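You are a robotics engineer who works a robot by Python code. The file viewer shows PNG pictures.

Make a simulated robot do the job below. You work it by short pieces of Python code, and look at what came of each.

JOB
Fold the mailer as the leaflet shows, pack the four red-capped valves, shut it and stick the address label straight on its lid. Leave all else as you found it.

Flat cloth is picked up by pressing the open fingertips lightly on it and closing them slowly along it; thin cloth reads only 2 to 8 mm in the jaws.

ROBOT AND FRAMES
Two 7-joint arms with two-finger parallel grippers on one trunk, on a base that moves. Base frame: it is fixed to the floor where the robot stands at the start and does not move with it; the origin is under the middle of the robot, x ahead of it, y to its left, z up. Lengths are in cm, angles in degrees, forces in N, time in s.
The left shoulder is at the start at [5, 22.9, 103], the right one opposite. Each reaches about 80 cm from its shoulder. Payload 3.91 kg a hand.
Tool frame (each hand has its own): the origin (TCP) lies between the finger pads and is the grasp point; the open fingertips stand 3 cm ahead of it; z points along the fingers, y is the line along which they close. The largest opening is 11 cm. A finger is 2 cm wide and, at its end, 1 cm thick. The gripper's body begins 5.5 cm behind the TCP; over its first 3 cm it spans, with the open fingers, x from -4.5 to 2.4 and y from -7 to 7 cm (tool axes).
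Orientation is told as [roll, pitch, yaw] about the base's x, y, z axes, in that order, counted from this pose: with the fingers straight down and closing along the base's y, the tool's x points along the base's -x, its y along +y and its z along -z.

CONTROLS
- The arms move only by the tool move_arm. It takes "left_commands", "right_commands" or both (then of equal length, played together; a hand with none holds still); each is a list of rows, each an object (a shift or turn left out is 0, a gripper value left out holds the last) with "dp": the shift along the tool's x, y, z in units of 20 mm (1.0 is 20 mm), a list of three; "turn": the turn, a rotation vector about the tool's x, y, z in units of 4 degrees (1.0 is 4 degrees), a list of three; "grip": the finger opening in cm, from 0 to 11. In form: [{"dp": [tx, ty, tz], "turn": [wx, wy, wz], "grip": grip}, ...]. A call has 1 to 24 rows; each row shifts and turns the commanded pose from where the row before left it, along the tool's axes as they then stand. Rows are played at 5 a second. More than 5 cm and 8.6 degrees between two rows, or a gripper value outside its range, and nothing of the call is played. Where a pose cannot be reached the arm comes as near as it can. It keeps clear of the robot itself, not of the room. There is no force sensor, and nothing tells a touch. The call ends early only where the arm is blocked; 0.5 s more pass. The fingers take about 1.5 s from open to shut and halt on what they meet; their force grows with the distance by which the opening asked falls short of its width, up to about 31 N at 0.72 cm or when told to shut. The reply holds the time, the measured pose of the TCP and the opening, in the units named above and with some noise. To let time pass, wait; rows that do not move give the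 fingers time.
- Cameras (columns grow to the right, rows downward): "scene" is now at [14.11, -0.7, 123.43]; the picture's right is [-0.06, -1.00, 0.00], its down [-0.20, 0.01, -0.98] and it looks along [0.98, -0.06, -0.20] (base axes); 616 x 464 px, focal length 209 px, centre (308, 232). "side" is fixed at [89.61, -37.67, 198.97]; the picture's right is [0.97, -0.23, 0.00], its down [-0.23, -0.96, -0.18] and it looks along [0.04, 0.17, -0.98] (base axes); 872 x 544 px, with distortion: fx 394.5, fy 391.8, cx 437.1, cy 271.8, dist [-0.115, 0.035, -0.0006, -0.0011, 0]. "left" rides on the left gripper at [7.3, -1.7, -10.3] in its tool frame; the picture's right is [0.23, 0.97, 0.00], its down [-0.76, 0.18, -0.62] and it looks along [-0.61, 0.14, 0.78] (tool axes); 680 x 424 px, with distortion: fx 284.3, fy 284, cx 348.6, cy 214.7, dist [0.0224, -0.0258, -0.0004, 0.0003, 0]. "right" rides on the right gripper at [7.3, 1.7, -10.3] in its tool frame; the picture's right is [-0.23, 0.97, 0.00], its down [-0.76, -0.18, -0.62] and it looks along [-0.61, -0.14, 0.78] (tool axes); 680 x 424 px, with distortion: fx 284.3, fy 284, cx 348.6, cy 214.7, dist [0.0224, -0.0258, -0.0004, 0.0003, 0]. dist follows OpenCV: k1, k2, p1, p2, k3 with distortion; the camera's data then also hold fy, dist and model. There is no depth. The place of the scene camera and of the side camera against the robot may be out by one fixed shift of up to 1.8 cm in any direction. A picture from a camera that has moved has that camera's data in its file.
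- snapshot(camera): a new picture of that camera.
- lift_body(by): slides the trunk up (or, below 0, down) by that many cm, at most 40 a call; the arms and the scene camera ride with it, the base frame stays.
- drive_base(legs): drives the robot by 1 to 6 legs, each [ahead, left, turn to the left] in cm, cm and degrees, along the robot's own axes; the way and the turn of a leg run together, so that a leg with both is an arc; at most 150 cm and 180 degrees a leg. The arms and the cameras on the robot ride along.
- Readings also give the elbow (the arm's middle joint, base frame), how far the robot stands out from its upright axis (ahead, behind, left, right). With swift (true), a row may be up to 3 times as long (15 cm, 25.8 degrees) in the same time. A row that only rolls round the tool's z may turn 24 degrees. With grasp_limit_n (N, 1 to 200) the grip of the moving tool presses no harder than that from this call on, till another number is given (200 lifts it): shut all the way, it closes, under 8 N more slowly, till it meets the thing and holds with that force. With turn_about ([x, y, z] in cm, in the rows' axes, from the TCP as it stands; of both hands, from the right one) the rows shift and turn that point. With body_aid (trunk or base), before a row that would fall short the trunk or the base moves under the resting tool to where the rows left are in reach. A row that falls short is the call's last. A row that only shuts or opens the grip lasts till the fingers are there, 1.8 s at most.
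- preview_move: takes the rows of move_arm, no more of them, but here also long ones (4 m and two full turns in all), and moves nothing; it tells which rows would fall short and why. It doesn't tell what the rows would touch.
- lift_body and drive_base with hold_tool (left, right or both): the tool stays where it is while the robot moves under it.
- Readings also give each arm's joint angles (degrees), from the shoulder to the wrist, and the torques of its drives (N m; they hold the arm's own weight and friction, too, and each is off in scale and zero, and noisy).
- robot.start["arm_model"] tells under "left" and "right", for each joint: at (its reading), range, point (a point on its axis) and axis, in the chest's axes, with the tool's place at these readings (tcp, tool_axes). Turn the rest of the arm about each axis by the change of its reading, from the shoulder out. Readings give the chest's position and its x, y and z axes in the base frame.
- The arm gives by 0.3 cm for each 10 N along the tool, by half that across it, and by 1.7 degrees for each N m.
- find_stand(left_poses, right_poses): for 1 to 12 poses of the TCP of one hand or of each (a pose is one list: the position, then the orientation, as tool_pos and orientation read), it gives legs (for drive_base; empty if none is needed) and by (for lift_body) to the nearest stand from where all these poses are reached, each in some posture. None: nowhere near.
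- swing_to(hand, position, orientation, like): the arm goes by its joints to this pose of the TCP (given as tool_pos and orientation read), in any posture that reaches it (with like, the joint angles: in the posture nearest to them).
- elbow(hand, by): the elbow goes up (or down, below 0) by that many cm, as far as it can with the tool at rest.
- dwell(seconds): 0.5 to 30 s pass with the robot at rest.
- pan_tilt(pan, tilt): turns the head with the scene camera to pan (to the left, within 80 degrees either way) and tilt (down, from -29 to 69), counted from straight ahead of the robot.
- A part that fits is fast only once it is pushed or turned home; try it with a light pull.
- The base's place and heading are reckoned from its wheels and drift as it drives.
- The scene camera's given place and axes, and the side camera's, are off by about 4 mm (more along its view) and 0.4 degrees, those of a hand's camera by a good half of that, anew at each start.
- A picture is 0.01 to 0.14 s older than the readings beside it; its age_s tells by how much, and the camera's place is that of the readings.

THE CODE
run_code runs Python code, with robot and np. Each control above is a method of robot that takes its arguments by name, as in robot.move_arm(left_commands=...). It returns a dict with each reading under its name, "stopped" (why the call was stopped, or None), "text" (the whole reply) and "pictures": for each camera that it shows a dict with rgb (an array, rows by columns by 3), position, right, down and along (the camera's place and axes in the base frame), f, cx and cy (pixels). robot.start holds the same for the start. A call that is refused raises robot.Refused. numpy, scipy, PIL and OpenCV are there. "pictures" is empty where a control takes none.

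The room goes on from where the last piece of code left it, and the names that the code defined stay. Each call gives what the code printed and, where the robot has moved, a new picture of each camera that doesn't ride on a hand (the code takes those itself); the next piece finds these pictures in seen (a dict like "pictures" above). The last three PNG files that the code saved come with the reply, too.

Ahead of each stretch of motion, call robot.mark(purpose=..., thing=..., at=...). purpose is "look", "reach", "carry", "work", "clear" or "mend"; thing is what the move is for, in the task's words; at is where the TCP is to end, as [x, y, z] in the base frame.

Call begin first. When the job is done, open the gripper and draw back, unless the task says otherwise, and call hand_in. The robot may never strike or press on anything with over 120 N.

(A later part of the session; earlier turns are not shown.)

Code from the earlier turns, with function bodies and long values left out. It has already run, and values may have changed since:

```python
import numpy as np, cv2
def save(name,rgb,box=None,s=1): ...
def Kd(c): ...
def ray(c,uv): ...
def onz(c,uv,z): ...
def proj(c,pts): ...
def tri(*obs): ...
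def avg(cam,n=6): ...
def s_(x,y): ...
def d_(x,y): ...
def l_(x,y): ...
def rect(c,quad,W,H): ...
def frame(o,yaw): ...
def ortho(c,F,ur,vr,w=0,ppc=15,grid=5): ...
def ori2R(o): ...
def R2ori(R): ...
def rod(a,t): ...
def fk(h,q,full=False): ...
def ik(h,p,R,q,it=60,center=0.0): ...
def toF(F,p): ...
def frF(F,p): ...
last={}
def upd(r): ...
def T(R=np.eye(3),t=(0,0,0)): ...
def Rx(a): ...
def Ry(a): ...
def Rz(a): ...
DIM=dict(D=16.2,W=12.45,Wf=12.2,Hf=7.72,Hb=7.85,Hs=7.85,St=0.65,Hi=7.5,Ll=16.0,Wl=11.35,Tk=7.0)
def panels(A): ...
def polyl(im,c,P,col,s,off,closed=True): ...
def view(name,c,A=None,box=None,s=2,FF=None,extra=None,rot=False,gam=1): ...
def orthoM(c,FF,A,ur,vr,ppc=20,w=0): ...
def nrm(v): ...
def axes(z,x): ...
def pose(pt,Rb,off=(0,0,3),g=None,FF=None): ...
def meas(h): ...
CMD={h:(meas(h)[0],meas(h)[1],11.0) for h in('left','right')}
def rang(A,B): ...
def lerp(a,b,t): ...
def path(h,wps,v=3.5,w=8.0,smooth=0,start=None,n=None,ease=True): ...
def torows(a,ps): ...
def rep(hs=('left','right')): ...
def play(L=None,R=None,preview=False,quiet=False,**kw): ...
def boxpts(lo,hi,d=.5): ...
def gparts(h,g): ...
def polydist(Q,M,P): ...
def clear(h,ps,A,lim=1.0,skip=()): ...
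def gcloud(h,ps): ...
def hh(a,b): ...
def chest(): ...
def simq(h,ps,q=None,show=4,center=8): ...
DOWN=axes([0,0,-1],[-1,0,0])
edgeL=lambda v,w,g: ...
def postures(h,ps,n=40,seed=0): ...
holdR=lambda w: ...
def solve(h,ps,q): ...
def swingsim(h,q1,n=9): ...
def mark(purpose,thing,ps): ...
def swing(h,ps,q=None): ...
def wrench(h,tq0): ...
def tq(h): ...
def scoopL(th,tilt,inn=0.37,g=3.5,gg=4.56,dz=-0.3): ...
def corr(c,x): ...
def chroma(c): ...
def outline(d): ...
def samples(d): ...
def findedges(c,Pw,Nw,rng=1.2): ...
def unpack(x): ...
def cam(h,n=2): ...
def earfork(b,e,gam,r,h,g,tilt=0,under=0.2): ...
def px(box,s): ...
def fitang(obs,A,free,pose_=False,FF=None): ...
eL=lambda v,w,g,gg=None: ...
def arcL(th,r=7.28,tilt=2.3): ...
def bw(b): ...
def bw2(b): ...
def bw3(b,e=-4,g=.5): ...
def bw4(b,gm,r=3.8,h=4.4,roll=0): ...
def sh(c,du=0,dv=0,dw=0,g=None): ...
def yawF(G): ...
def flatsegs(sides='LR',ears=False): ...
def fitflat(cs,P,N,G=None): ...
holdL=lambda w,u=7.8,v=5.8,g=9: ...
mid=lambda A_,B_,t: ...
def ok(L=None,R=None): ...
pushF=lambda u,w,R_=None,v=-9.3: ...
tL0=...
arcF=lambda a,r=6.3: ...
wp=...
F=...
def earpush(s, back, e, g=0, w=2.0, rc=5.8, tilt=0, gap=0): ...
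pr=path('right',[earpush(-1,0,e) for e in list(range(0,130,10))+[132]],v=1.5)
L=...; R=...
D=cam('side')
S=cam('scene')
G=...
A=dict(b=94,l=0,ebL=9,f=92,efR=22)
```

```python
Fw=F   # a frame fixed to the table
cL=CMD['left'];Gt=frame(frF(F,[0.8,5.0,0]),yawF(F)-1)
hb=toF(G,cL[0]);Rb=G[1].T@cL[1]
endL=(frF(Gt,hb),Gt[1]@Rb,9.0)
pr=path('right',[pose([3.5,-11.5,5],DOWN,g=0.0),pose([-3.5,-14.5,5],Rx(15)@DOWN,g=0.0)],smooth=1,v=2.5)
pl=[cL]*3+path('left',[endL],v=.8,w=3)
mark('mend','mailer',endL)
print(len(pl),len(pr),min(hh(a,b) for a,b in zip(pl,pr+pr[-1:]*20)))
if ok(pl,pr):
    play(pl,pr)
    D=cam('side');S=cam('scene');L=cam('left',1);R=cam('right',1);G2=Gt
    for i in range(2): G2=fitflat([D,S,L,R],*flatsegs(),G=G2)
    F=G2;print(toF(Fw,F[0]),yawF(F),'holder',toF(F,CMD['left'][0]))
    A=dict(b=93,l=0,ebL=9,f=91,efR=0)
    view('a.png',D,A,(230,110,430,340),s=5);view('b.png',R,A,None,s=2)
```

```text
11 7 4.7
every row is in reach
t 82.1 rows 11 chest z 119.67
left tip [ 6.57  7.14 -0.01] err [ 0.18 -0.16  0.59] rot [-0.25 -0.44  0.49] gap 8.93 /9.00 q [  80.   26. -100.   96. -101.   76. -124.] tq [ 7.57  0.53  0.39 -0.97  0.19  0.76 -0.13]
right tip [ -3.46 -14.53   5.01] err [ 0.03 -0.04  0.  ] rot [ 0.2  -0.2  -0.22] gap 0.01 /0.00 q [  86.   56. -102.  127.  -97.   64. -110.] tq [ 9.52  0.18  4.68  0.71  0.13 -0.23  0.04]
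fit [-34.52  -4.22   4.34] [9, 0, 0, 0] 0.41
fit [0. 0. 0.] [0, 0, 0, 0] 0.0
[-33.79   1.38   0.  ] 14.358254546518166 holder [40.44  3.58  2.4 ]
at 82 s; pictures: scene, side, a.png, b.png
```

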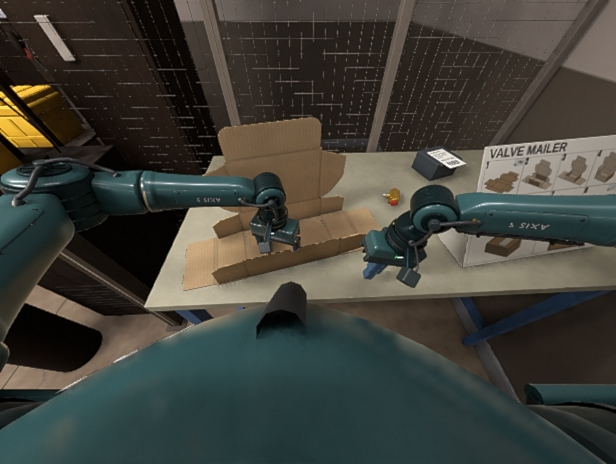

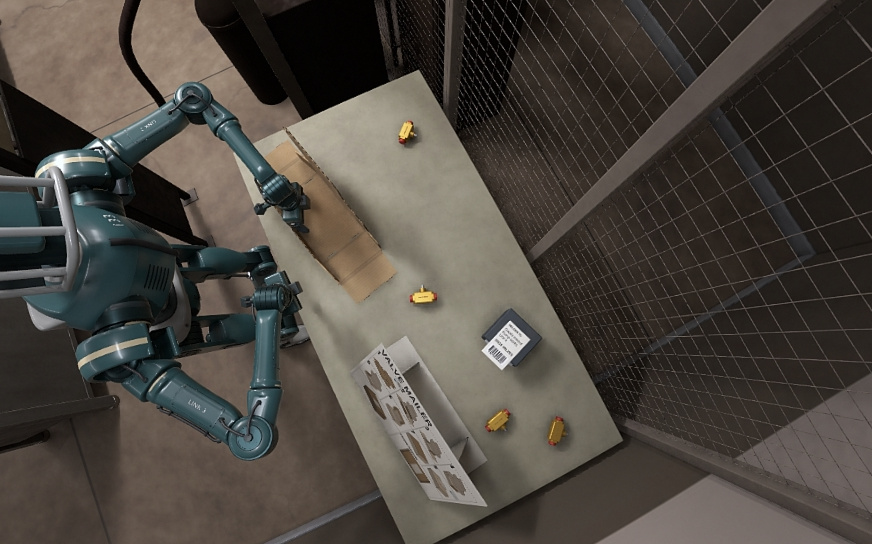

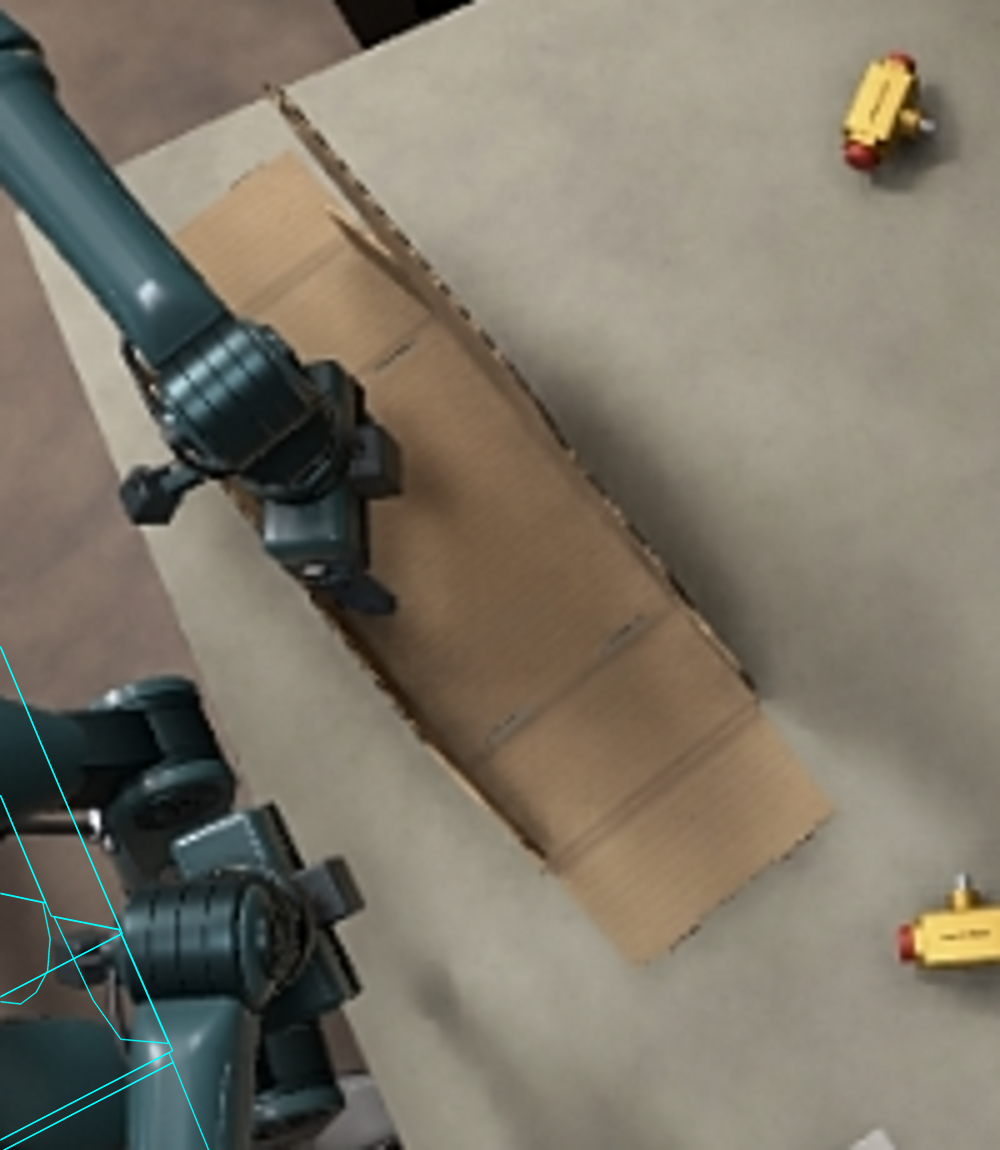

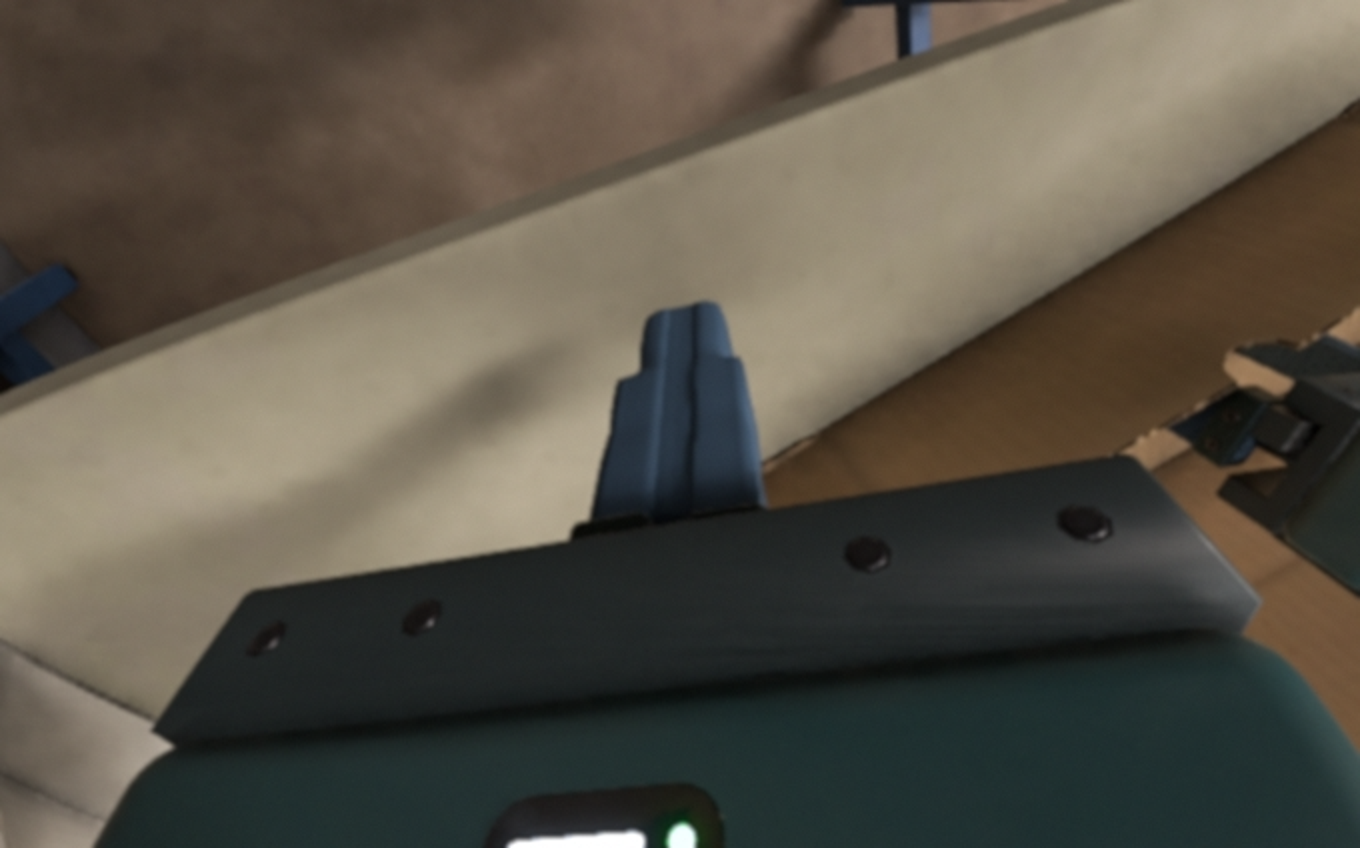

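```python
G2=frame(frF(G,[-.6,0,0]),yawF(G)-1.5)
for i in range(2): G2=fitflat([D,S,L,R],*flatsegs(),G=G2)
F=G2;print(toF(Fw,F[0]),yawF(F),'holder',toF(F,CMD['left'][0]))
RHL=Ry(-27)@DOWN
holdL=lambda w,u=8.3,v=5.6,g=9.6,FF=None:pose([u,v,w],RHL,(1,0,3),g,FF)
A=dict(b=93,l=0,ebL=9,f=91,efR=0)
pl=path('left',[sh(CMD['left'],.3,0,1.6),holdL(1.2)],v=1.5,smooth=1)+[holdL(.2),holdL(-.8),holdL(-.8)]
print([clear('left',p,A,1.2) for p in pl])
mark('mend','mailer',holdL(-.8,FF=Gt))
if ok(pl):
    play(pl[:-2],None);tL0=tq('left')
    pl=pl[-2:]+path('left',[holdL(-.8,FF=Gt)],v=.8,w=3,start=pl[-1])
    play(pl,None);print(wrench('left',tL0))
    D=cam('side');S=cam('scene');L=cam('left',1);R=cam('right',1)
    view('a.png',D,A,(230,110,430,340),s=5,FF=Gt)
```

```text
fit [ 0.35  0.64 -0.08] [55, 64, 5, 0] 0.29
fit [ 0.  0. -0.] [55, 64, 5, 0] 0.28
[2.69 2.48 0.  ] 26.26361487539702 holder [4.82 3.69 2.4 ]
[{'tip+:table': 0.16, 'tip-:table': 0.16, 'tip-:front': 1.0, 'fing-:front': 0.64, 'body:front': 0.95}, {'tip+:table': 0.85, 'tip-:table': 0.7, 'fing-:front': 1.17}, {'tip+:table': 1.12, 'tip-:table': 0.82}, {'tip+:table': 1.17, 'tip-:table': 0.81}, {'tip-:table': 0.86}, {'tip-:table': 0.99}, {'tip-:table': 1.12}, {}, {'tip+:table': 0.2, 'tip-:table': 0.2}, {'tip+:table': -0.8, 'tip-:table': -0.8}, {'tip+:table': -0.8, 'tip-:table': -0.8}]
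every row is in reach
t 84.3 rows 9 chest z 119.56
left tip [9.18 5.54 0.43] err [-0.01 -0.06 -0.22] rot [-0.18 -0.1   0.15] gap 9.49 /9.60 q [  79.   28. -104.  108. -133.   81.  -74.] tq [12.32 -0.81  5.8   0.32 -0.06  0.33  0.03]
right tip [-10.39 -14.78   4.9 ] err [ 0.04 -0.03 -0.11] rot [ 0.17 -0.15 -0.22] gap 0.01 /0.00 q [  86.   56. -102.  127.  -97.   64. -110.] tq [ 9.64  0.24  4.6   0.7   0.13 -0.25  0.04]
t 86.2 rows 9 chest z 118.88
left tip [9.33 5.44 0.44] err [ 0.04 -0.31  0.77] rot [-0.35 -0.94  1.53] gap 9.48 /9.60 q [  81.   33. -106.  112. -134.   72.  -87.] tq [ 6.08  0.27  0.28 -1.47  0.64  0.05 -0.39]
right tip [-10.41 -14.65   5.11] err [0.01 0.1  0.1 ] rot [ 0.17 -0.15 -0.22] gap 0.01 /0.00 q [  86.   57. -102.  128.  -96.   65. -110.] tq [ 9.81  0.65  4.78  0.6   0.17 -0.22  0.04]
[  4.84  -2.29 -18.71]
at 86 s; pictures: scene, side, a.png
```

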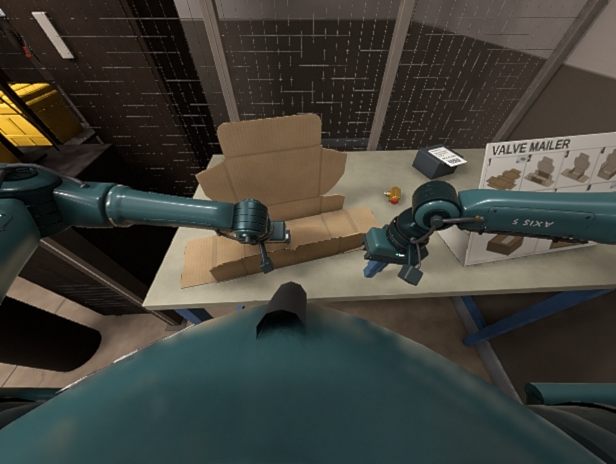

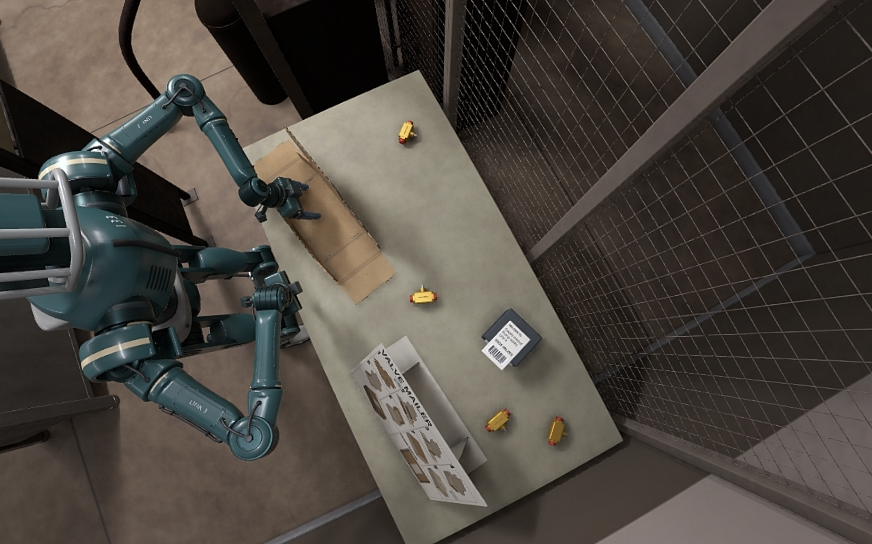

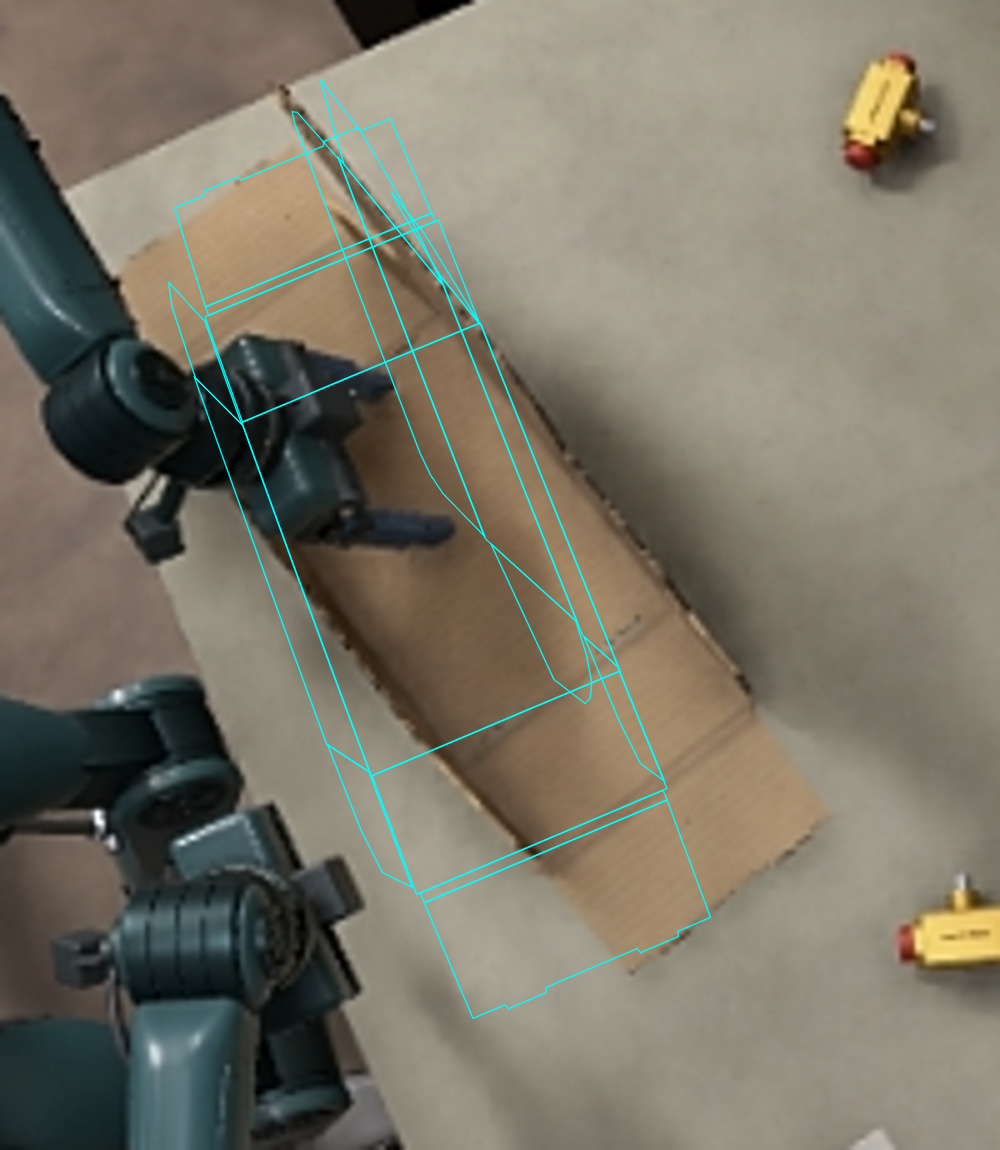

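```python
G2=frame(frF(F,[-.1,0,0]),yawF(F)-1)
for i in range(2): G2=fitflat([D,S,L,R],*flatsegs(),G=G2)
F=G2;print(toF(Fw,F[0]),yawF(F))
RQ=Rx(15)@DOWN
piv=np.array([5,9,0.]);dy=10.0-yawF(F)
def rotF(t):
    P=frF(F,piv);Rr=Rz(dy*t);return frame(P+Rr@(F[0]-P),yawF(F)+dy*t)
pr=path('right',[pose([-3,-24,2.5],Rz(dy)@RQ,g=0.),pose([3.5,-24,2],Rz(dy)@RQ,g=0.),pose([2.6,-18,2],Rz(dy)@RQ,g=0.)],smooth=2,v=2.5)
pr+=path('right',[pose([.7,-18,2],Rz(dy*(1-t))@RQ,g=0.,FF=rotF(t)) for t in(0,.25,.5,.75,1)],start=pr[-1],v=1.3)
Gt=rotF(1);print(toF(Fw,Gt[0]))
pl=path('left',[sh(CMD['left'],0,0,2.2),holdL(1.3,FF=Gt)],v=1)
print([clear('right',p,A,.8) for p in pr[:12]],[clear('left',p,A,1) for p in pl])
mark('mend','mailer',pr[-1])
if ok(pl,pr):
    play(pl,pr)
    D=cam('side');S=cam('scene');L=cam('left',1);R=cam('right',1)
    view('a.png',D,A,(230,110,430,340),s=5,FF=Gt)
```

```text
fit [0.08 0.23 0.21] [63, 63, 0, 0] 0.25
fit [-0.  0.  0.] [63, 63, 0, 0] 0.25
[2.61 2.69 0.  ] 25.475724177075918
[0.05 3.75 0.  ]
[{}, {}, {}, {}, {}, {}, {}, {}, {}, {}, {}, {'tip+:efR': 0.67, 'fing+:efR': 0.54, 'tip-:efR': 0.42, 'fing-:efR': 0.27}] [{'tip+:table': -0.36, 'tip-:table': -0.36, 'body:front': 0.69}, {'tip+:table': 0.44, 'tip-:table': 0.44}, {}, {}, {'body:front': 0.91}, {'body:front': 0.75}]
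every row is in reach
t 90.5 rows 20 chest z 118.33
left tip [8.23 4.44 1.79] err [ 0.1  -0.16  0.04] rot [-0.06  0.12  0.15] gap 9.5 /9.60 q [  83.   32. -105.  114. -131.   74.  -88.] tq [11.67 -1.08  6.19  0.09 -0.08  0.14  0.07]
right tip [ -6.35 -15.93   2.  ] err [ 0.   -0.07 -0.01] rot [ 0.22  0.04 -0.2 ] gap 0.01 /0.00 q [  85.   52. -104.  118.  -94.   62. -115.] tq [10.35  0.66  4.89  0.65  0.23 -0.19 -0.01]
at 91 s; pictures: scene, side, a.png
```

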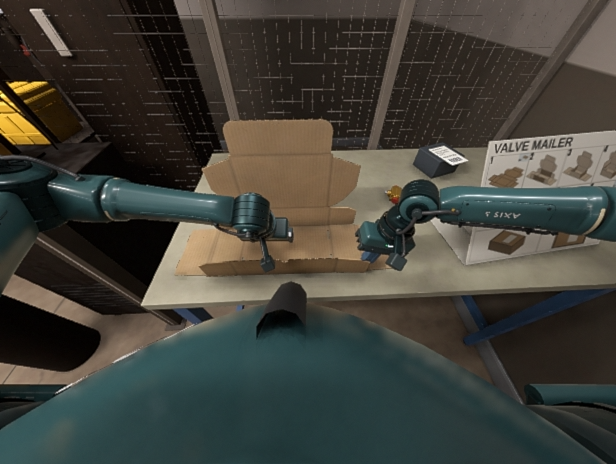

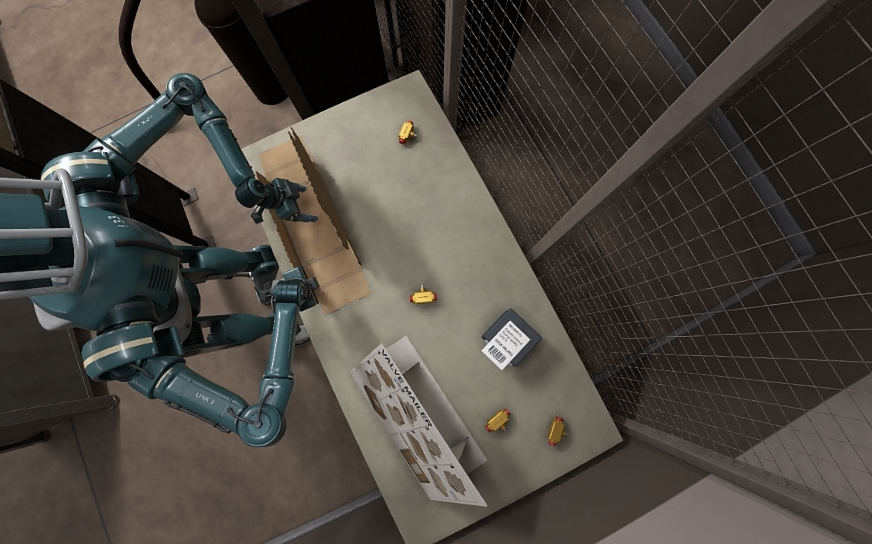

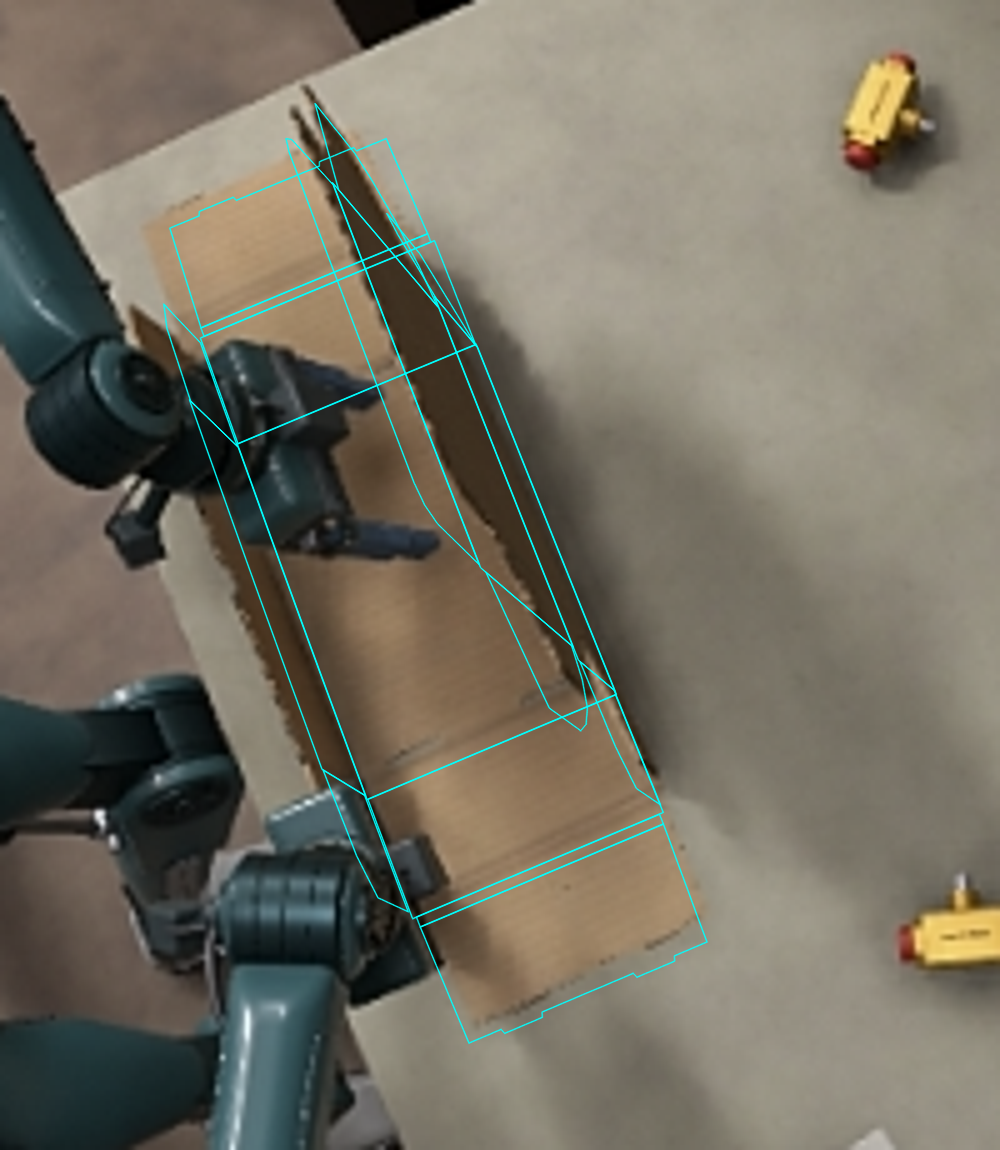

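```python
G2=frame(frF(Gt,[-.6,1.2,0]),yawF(Gt)+2)
for i in range(2): G2=fitflat([D,S,L,R],*flatsegs(),G=G2)
F=G2;print(toF(Fw,F[0]),yawF(F));rep()
def earp(s,back,e,tilt,pitch=0,rc=6.7,low=.35,gap=0,wall=91):
    h='left' if s>0 else 'right';n=('eb' if back else 'ef')+('L' if s>0 else 'R')
    M,P=panels({n:e,('b' if back else 'f'):wall})[n];Rb=Ry(-pitch)@Rx(-s*tilt)@DOWN
    gp=gparts(h,0.);Q=np.concatenate([gp[k] for k in('tip+','tip-','fing+','fing-')])@Rb.T
    tips=np.array([[x,y,3] for x in(-1,1) for y in(-1,1)])@Rb.T
    nz=M[:3,2];dr=s*M[:3,1]
    lead=tips[np.argmax(tips@nz-1e-3*(tips@dr))]
    t=M[:3,3]+dr*rc-lead;t[2]=low-tips[:,2].min()
    q=(Q+t-M[:3,3])@M[:3,:3];ins=(np.abs(q[:,0])<7.3)&(s*q[:,1]<7.7)&(s*q[:,1]>0)
    t=t-nz*np.array([1,1,0])*(q[ins,2].max()+.18+gap)
    return pose(t,Rb,(0,0,0),0.)
ef=lambda e,gap=0:earp(-1,0,e,np.interp(e,[0,60,120],[20,20,8]),rc=np.interp(e,[0,20,80,100],[6.2,6.7,6.7,6.2]),gap=gap)
pl=[holdL(.2),holdL(-.6),holdL(-1.1)]
c=CMD['right']
pr=path('right',[sh(c,.8,-5.5,0),sh(ef(0,1.8),0,-4,.6),ef(0,.8)],smooth=1,v=2.2)
pr+=path('right',[ef(e) for e in(0,8,16,24,32,40)],start=pr[-1],v=1)
for p in pr: print(toF(F,p[0]+3*p[1][:,2]),clear('right',p,A,.6))
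mark('work','mailer front ear',pr[-1])
if ok(pl,pr):
    play(pl,pr);print(wrench('left',tL0))
    A['efR']=40
    D=cam('side');R=cam('right',1);view('a.png',D,A,(230,110,430,340),s=5);view('b.png',R,A,None,s=2)
```

```text
fit [ 0.12 -0.37  0.49] [60, 40, 15, 13] 0.47
fit [ 0. -0.  0.] [60, 40, 15, 13] 0.46
[-0.4   4.59  0.  ] 12.494817228709616
left tip [9.99 4.2  1.79] err [ 0.14 -0.14  0.04] rot [-0.08  0.1   0.15] gap 9.5 /9.60 q [  83.   32. -105.  114. -131.   74.  -88.] tq [11.67 -1.08  6.19  0.09 -0.08  0.14  0.07]
right tip [  0.36 -18.92   2.  ] err [ 0.02 -0.06 -0.01] rot [ 0.2   0.09 -0.2 ] gap 0.01 /0.00 q [  85.   52. -104.  118.  -94.   62. -115.] tq [10.35  0.66  4.89  0.65  0.23 -0.19 -0.01]
[  0.5  -19.92   2.  ] {'tip+:efR': 0.0, 'fing+:efR': 0.06, 'tip-:efR': 0.04}
[  0.78 -21.83   2.  ] {}
[  0.38 -23.44   1.88] {}
[ -1.2  -22.71   1.59] {}
[ -2.38 -21.23   1.29] {}
[ -2.46 -19.41   0.98] {}
[ -2.14 -18.11   0.79] {'tip-:table': 0.45}
[ -1.97 -17.46   0.69] {'tip-:table': 0.35}
[ -1.48 -17.46   0.69] {'tip+:efR': 0.5, 'fing+:efR': 0.55, 'tip-:table': 0.35, 'tip-:efR': 0.49, 'fing-:efR': 0.54}
[ -0.94 -17.99   0.69] {'tip+:efR': 0.0, 'fing+:efR': 0.0, 'tip-:table': 0.35, 'tip-:efR': 0.0, 'fing-:efR': 0.0}
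[ -0.58 -18.8    0.69] {'tip+:efR': 0.09, 'fing+:efR': 0.14, 'tip-:table': 0.35, 'tip-:efR': 0.08, 'fing-:efR': 0.14}
[ -0.14 -19.5    0.69] {'tip+:efR': 0.15, 'fing+:efR': 0.21, 'tip-:table': 0.35, 'tip-:efR': 0.15}
[  0.75 -19.51   0.69] {'tip+:efR': 0.18, 'fing+:efR': 0.14, 'tip-:table': 0.35, 'tip-:efR': 0.22}
[  1.61 -19.31   0.69] {'tip+:efR': 0.55, 'fing+:efR': 0.51, 'tip-:table': 0.35, 'tip-:efR': 0.58}
[  2.41 -18.91   0.69] {'tip-:table': 0.35}
[  2.92 -18.56   0.69] {'tip-:table': 0.35}
[  3.18 -18.38   0.69] {'tip-:table': 0.35}
every row is in reach
t 94.8 rows 17 chest z 118.41
left tip [9.23 5.36 0.34] err [ 0.   -0.24  0.97] rot [-0.   -0.7  -0.09] gap 9.52 /9.60 q [  81.   34. -106.  115. -135.   75.  -85.] tq [ 4.23 -1.15 -0.43 -1.64  1.26 -0.47  0.09]
right tip [  3.16 -18.3    0.63] err [-0.02  0.07 -0.06] rot [ 0.1  -0.1   0.21] gap 0.01 /0.00 q [  82.   50. -102.  110.  -89.   58. -126.] tq [11.    0.03  5.64  0.52  0.32 -0.4   0.01]
[  4.69  -3.06 -23.33]
at 95 s; pictures: scene, side, a.png, b.png
```

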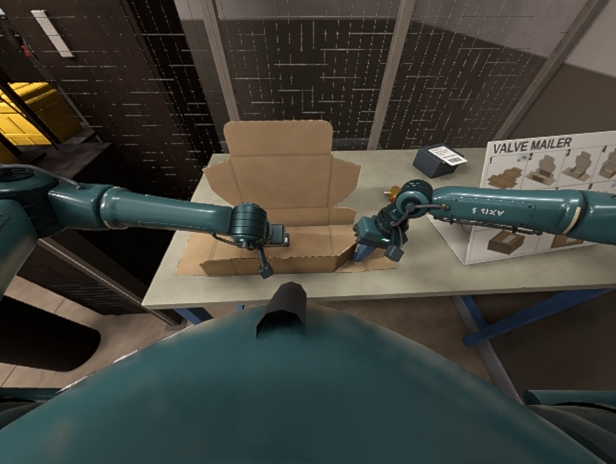

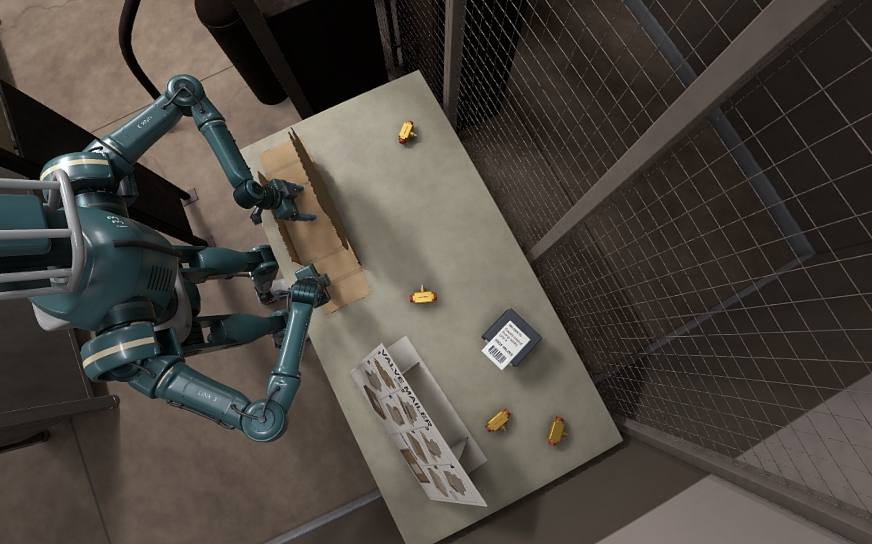

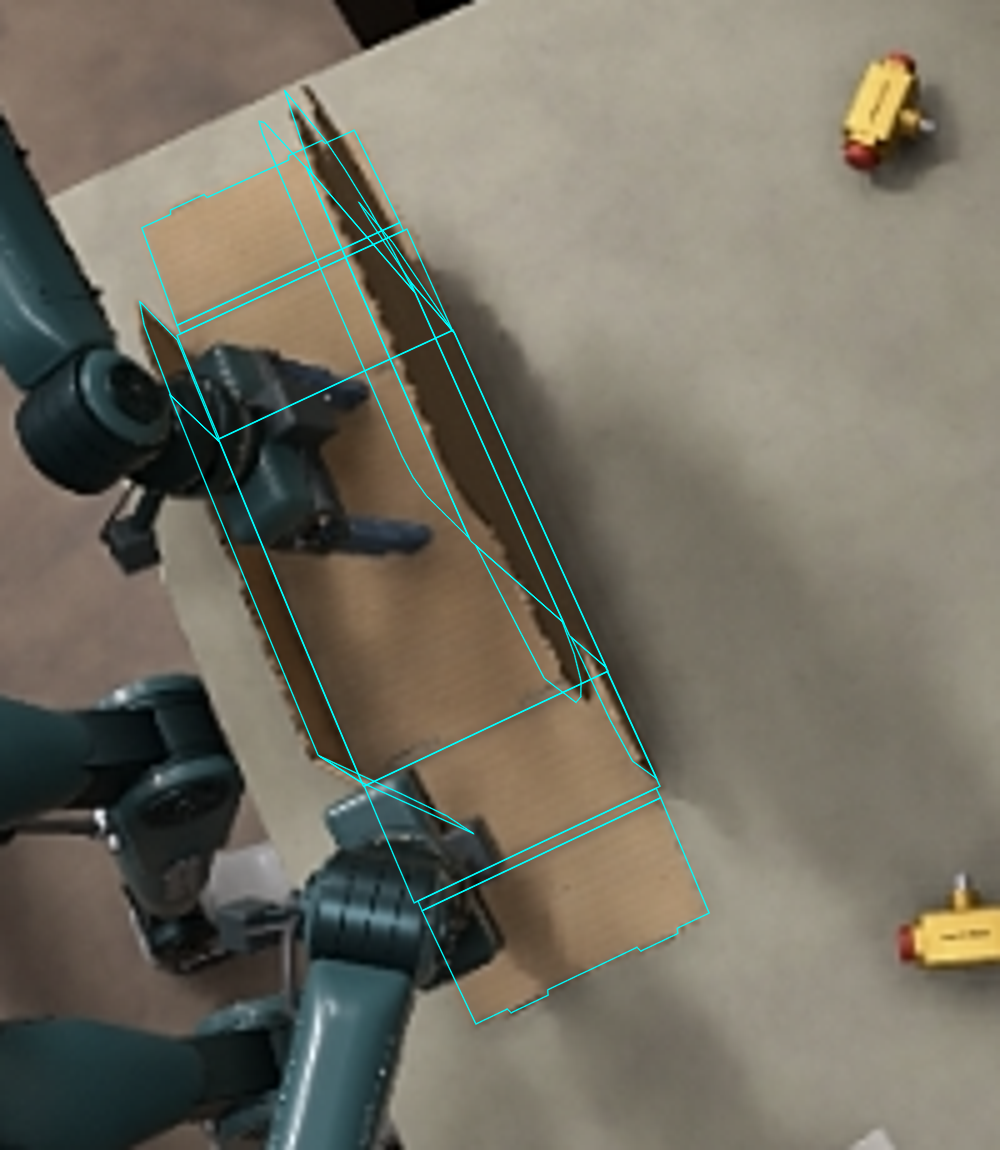

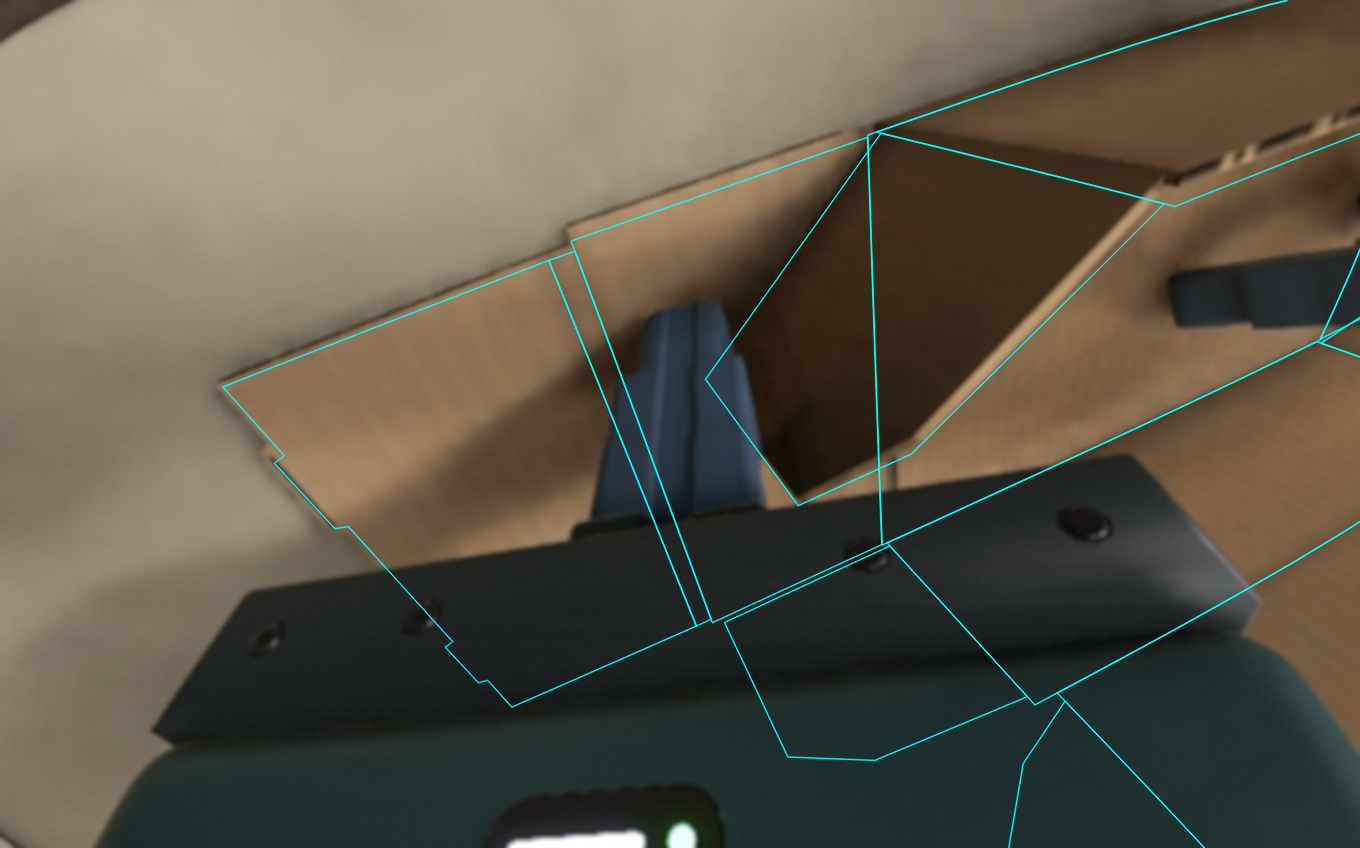

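```python
A=dict(b=91,l=0,ebL=9,f=90,efR=132)
pr=path('right',[ef(e) for e in list(range(50,131,10))+[134]],v=1.5)
print(hh(CMD['left'],pr[-1]),clear('right',pr[-1],A))
mark('work','mailer front ear',pr[-1])
if ok(None,pr):
    play(None,pr)
    L=cam('left',1);R=cam('right',1);view('a.png',L,A,None,s=2);view('b.png',R,A,None,s=2)
eb=lambda e,gap=0:earp(-1,1,e,np.interp(e,[0,35,70,120],[40,40,28,10]),np.interp(e,[30,90],[0,16]),rc=np.interp(e,[0,20,80,100],[6.6,6.8,6.7,6.2]),gap=gap)
LEAF=np.array([[77.73,-34.76,110.45],[91.87,-74.41,110.3],[77.73,-79.7,83.95],[63.59,-39.95,84.29]])+[-.6,-1.0,.85]
print(toF(F,LEAF))
def leafd(Q):
    x=nrm(LEAF[1]-LEAF[0]);z=nrm(np.cross(x,LEAF[3]-LEAF[0]));M=T(np.stack([x,np.cross(z,x),z],1),LEAF[0]);return polydist(np.atleast_2d(Q),M,LEAF).min()
def armleaf(h,q):
    c,Rc=chest();ps=fk(h,q,True)[2]@Rc.T+c
    return round(float(leafd(np.r_[np.linspace(ps[1],ps[3],20),np.linspace(ps[3],ps[5],20)])),1)
q=np.array(last['right_joint angles'])
for e in(0,10,20,35,50,65,80,100,120,134):
    p=eb(e);q=simq('right',[p],q,0);print(e,toF(F,p[0]+3*p[1][:,2]),{k:v for k,v in clear('right',p,{**A,'efR':90,'ebR':e},1.5).items() if 'table' not in k and 'ebR' not in k},hh(CMD['left'],p),round(leafd(gcloud('right',p)),1),armleaf('right',q),np.round(q))
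```

```text
3.9 {'tip+:table': 0.49, 'tip+:efR': 0.06, 'fing+:efR': 0.01, 'tip-:table': 0.35, 'tip-:efR': 0.8}
every row is in reach
t 97.2 rows 10 chest z 118.42
left tip [9.23 5.36 0.34] err [ 0.   -0.24  0.97] rot [-0.   -0.7  -0.09] gap 9.52 /9.60 q [  81.   34. -106.  115. -135.   75.  -85.] tq [ 4.35 -0.75 -0.26 -1.7   1.17 -0.52  0.17]
right tip [ 5.59 -9.05  0.36] err [-0.07  0.03 -0.13] rot [0.2  0.   0.11] gap 0.01 /0.00 q [  86.   26. -104.   98.  -94.   67. -110.] tq [12.84 -0.68  5.72  0.07  0.22 -0.39  0.03]
[[ 15.71 -44.77  26.02]
 [ 20.94 -86.54  25.87]
 [  5.99 -88.65  -0.48]
 [  0.78 -46.78  -0.14]]
0 [ 17.39 -18.03   0.99] {} 18.3 8.5 9.9 [  68.   36.  -80.   66.  -66.   65. -166.]
10 [ 16.21 -19.59   0.99] {} 19.3 6.7 9.0 [  63.   39.  -73.   69.  -71.   68. -164.]
20 [ 15.04 -19.41   0.99] {} 18.7 6.6 9.3 [  60.   40.  -68.   73.  -74.   69. -162.]
35 [ 13.48 -18.61   1.02] {} 17.6 7.0 10.3 [  57.   42.  -66.   80.  -77.   67. -159.]
50 [ 12.2  -17.48   1.01] {} 16.2 9.7 13.0 [  58.   44.  -69.   89.  -86.   63. -151.]
65 [ 11.26 -16.06   1.  ] {} 14.6 13.5 15.6 [  61.   45.  -74.   96.  -95.   60. -141.]
80 [ 10.72 -14.45   0.98] {} 12.1 17.7 17.8 [  64.   44.  -80.  102. -105.   59. -130.]
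100 [  9.2  -12.26   0.91] {'tip+:efR': 0.01, 'fing+:efR': 0.01, 'tip-:efR': 0.45, 'fing-:efR': 0.95} 8.6 23.6 19.8 [  69.   39.  -87.  107. -116.   63. -115.]
120 [  9.84 -10.25   0.79] {'tip+:efR': 1.47, 'fing+:efR': 0.91, 'tip-:efR': 0.61, 'fing-:efR': 0.01, 'body:efR': 0.94} 5.4 27.3 20.0 [  74.   31.  -92.  104. -118.   69. -108.]
134 [10.71 -9.02  0.79] {'fing-:efR': 0.83, 'body:efR': 1.07} 4.2 28.6 20.1 [  76.   29.  -94.  101. -116.   67. -107.]
at 97 s; pictures: scene, side, a.png, b.png
```

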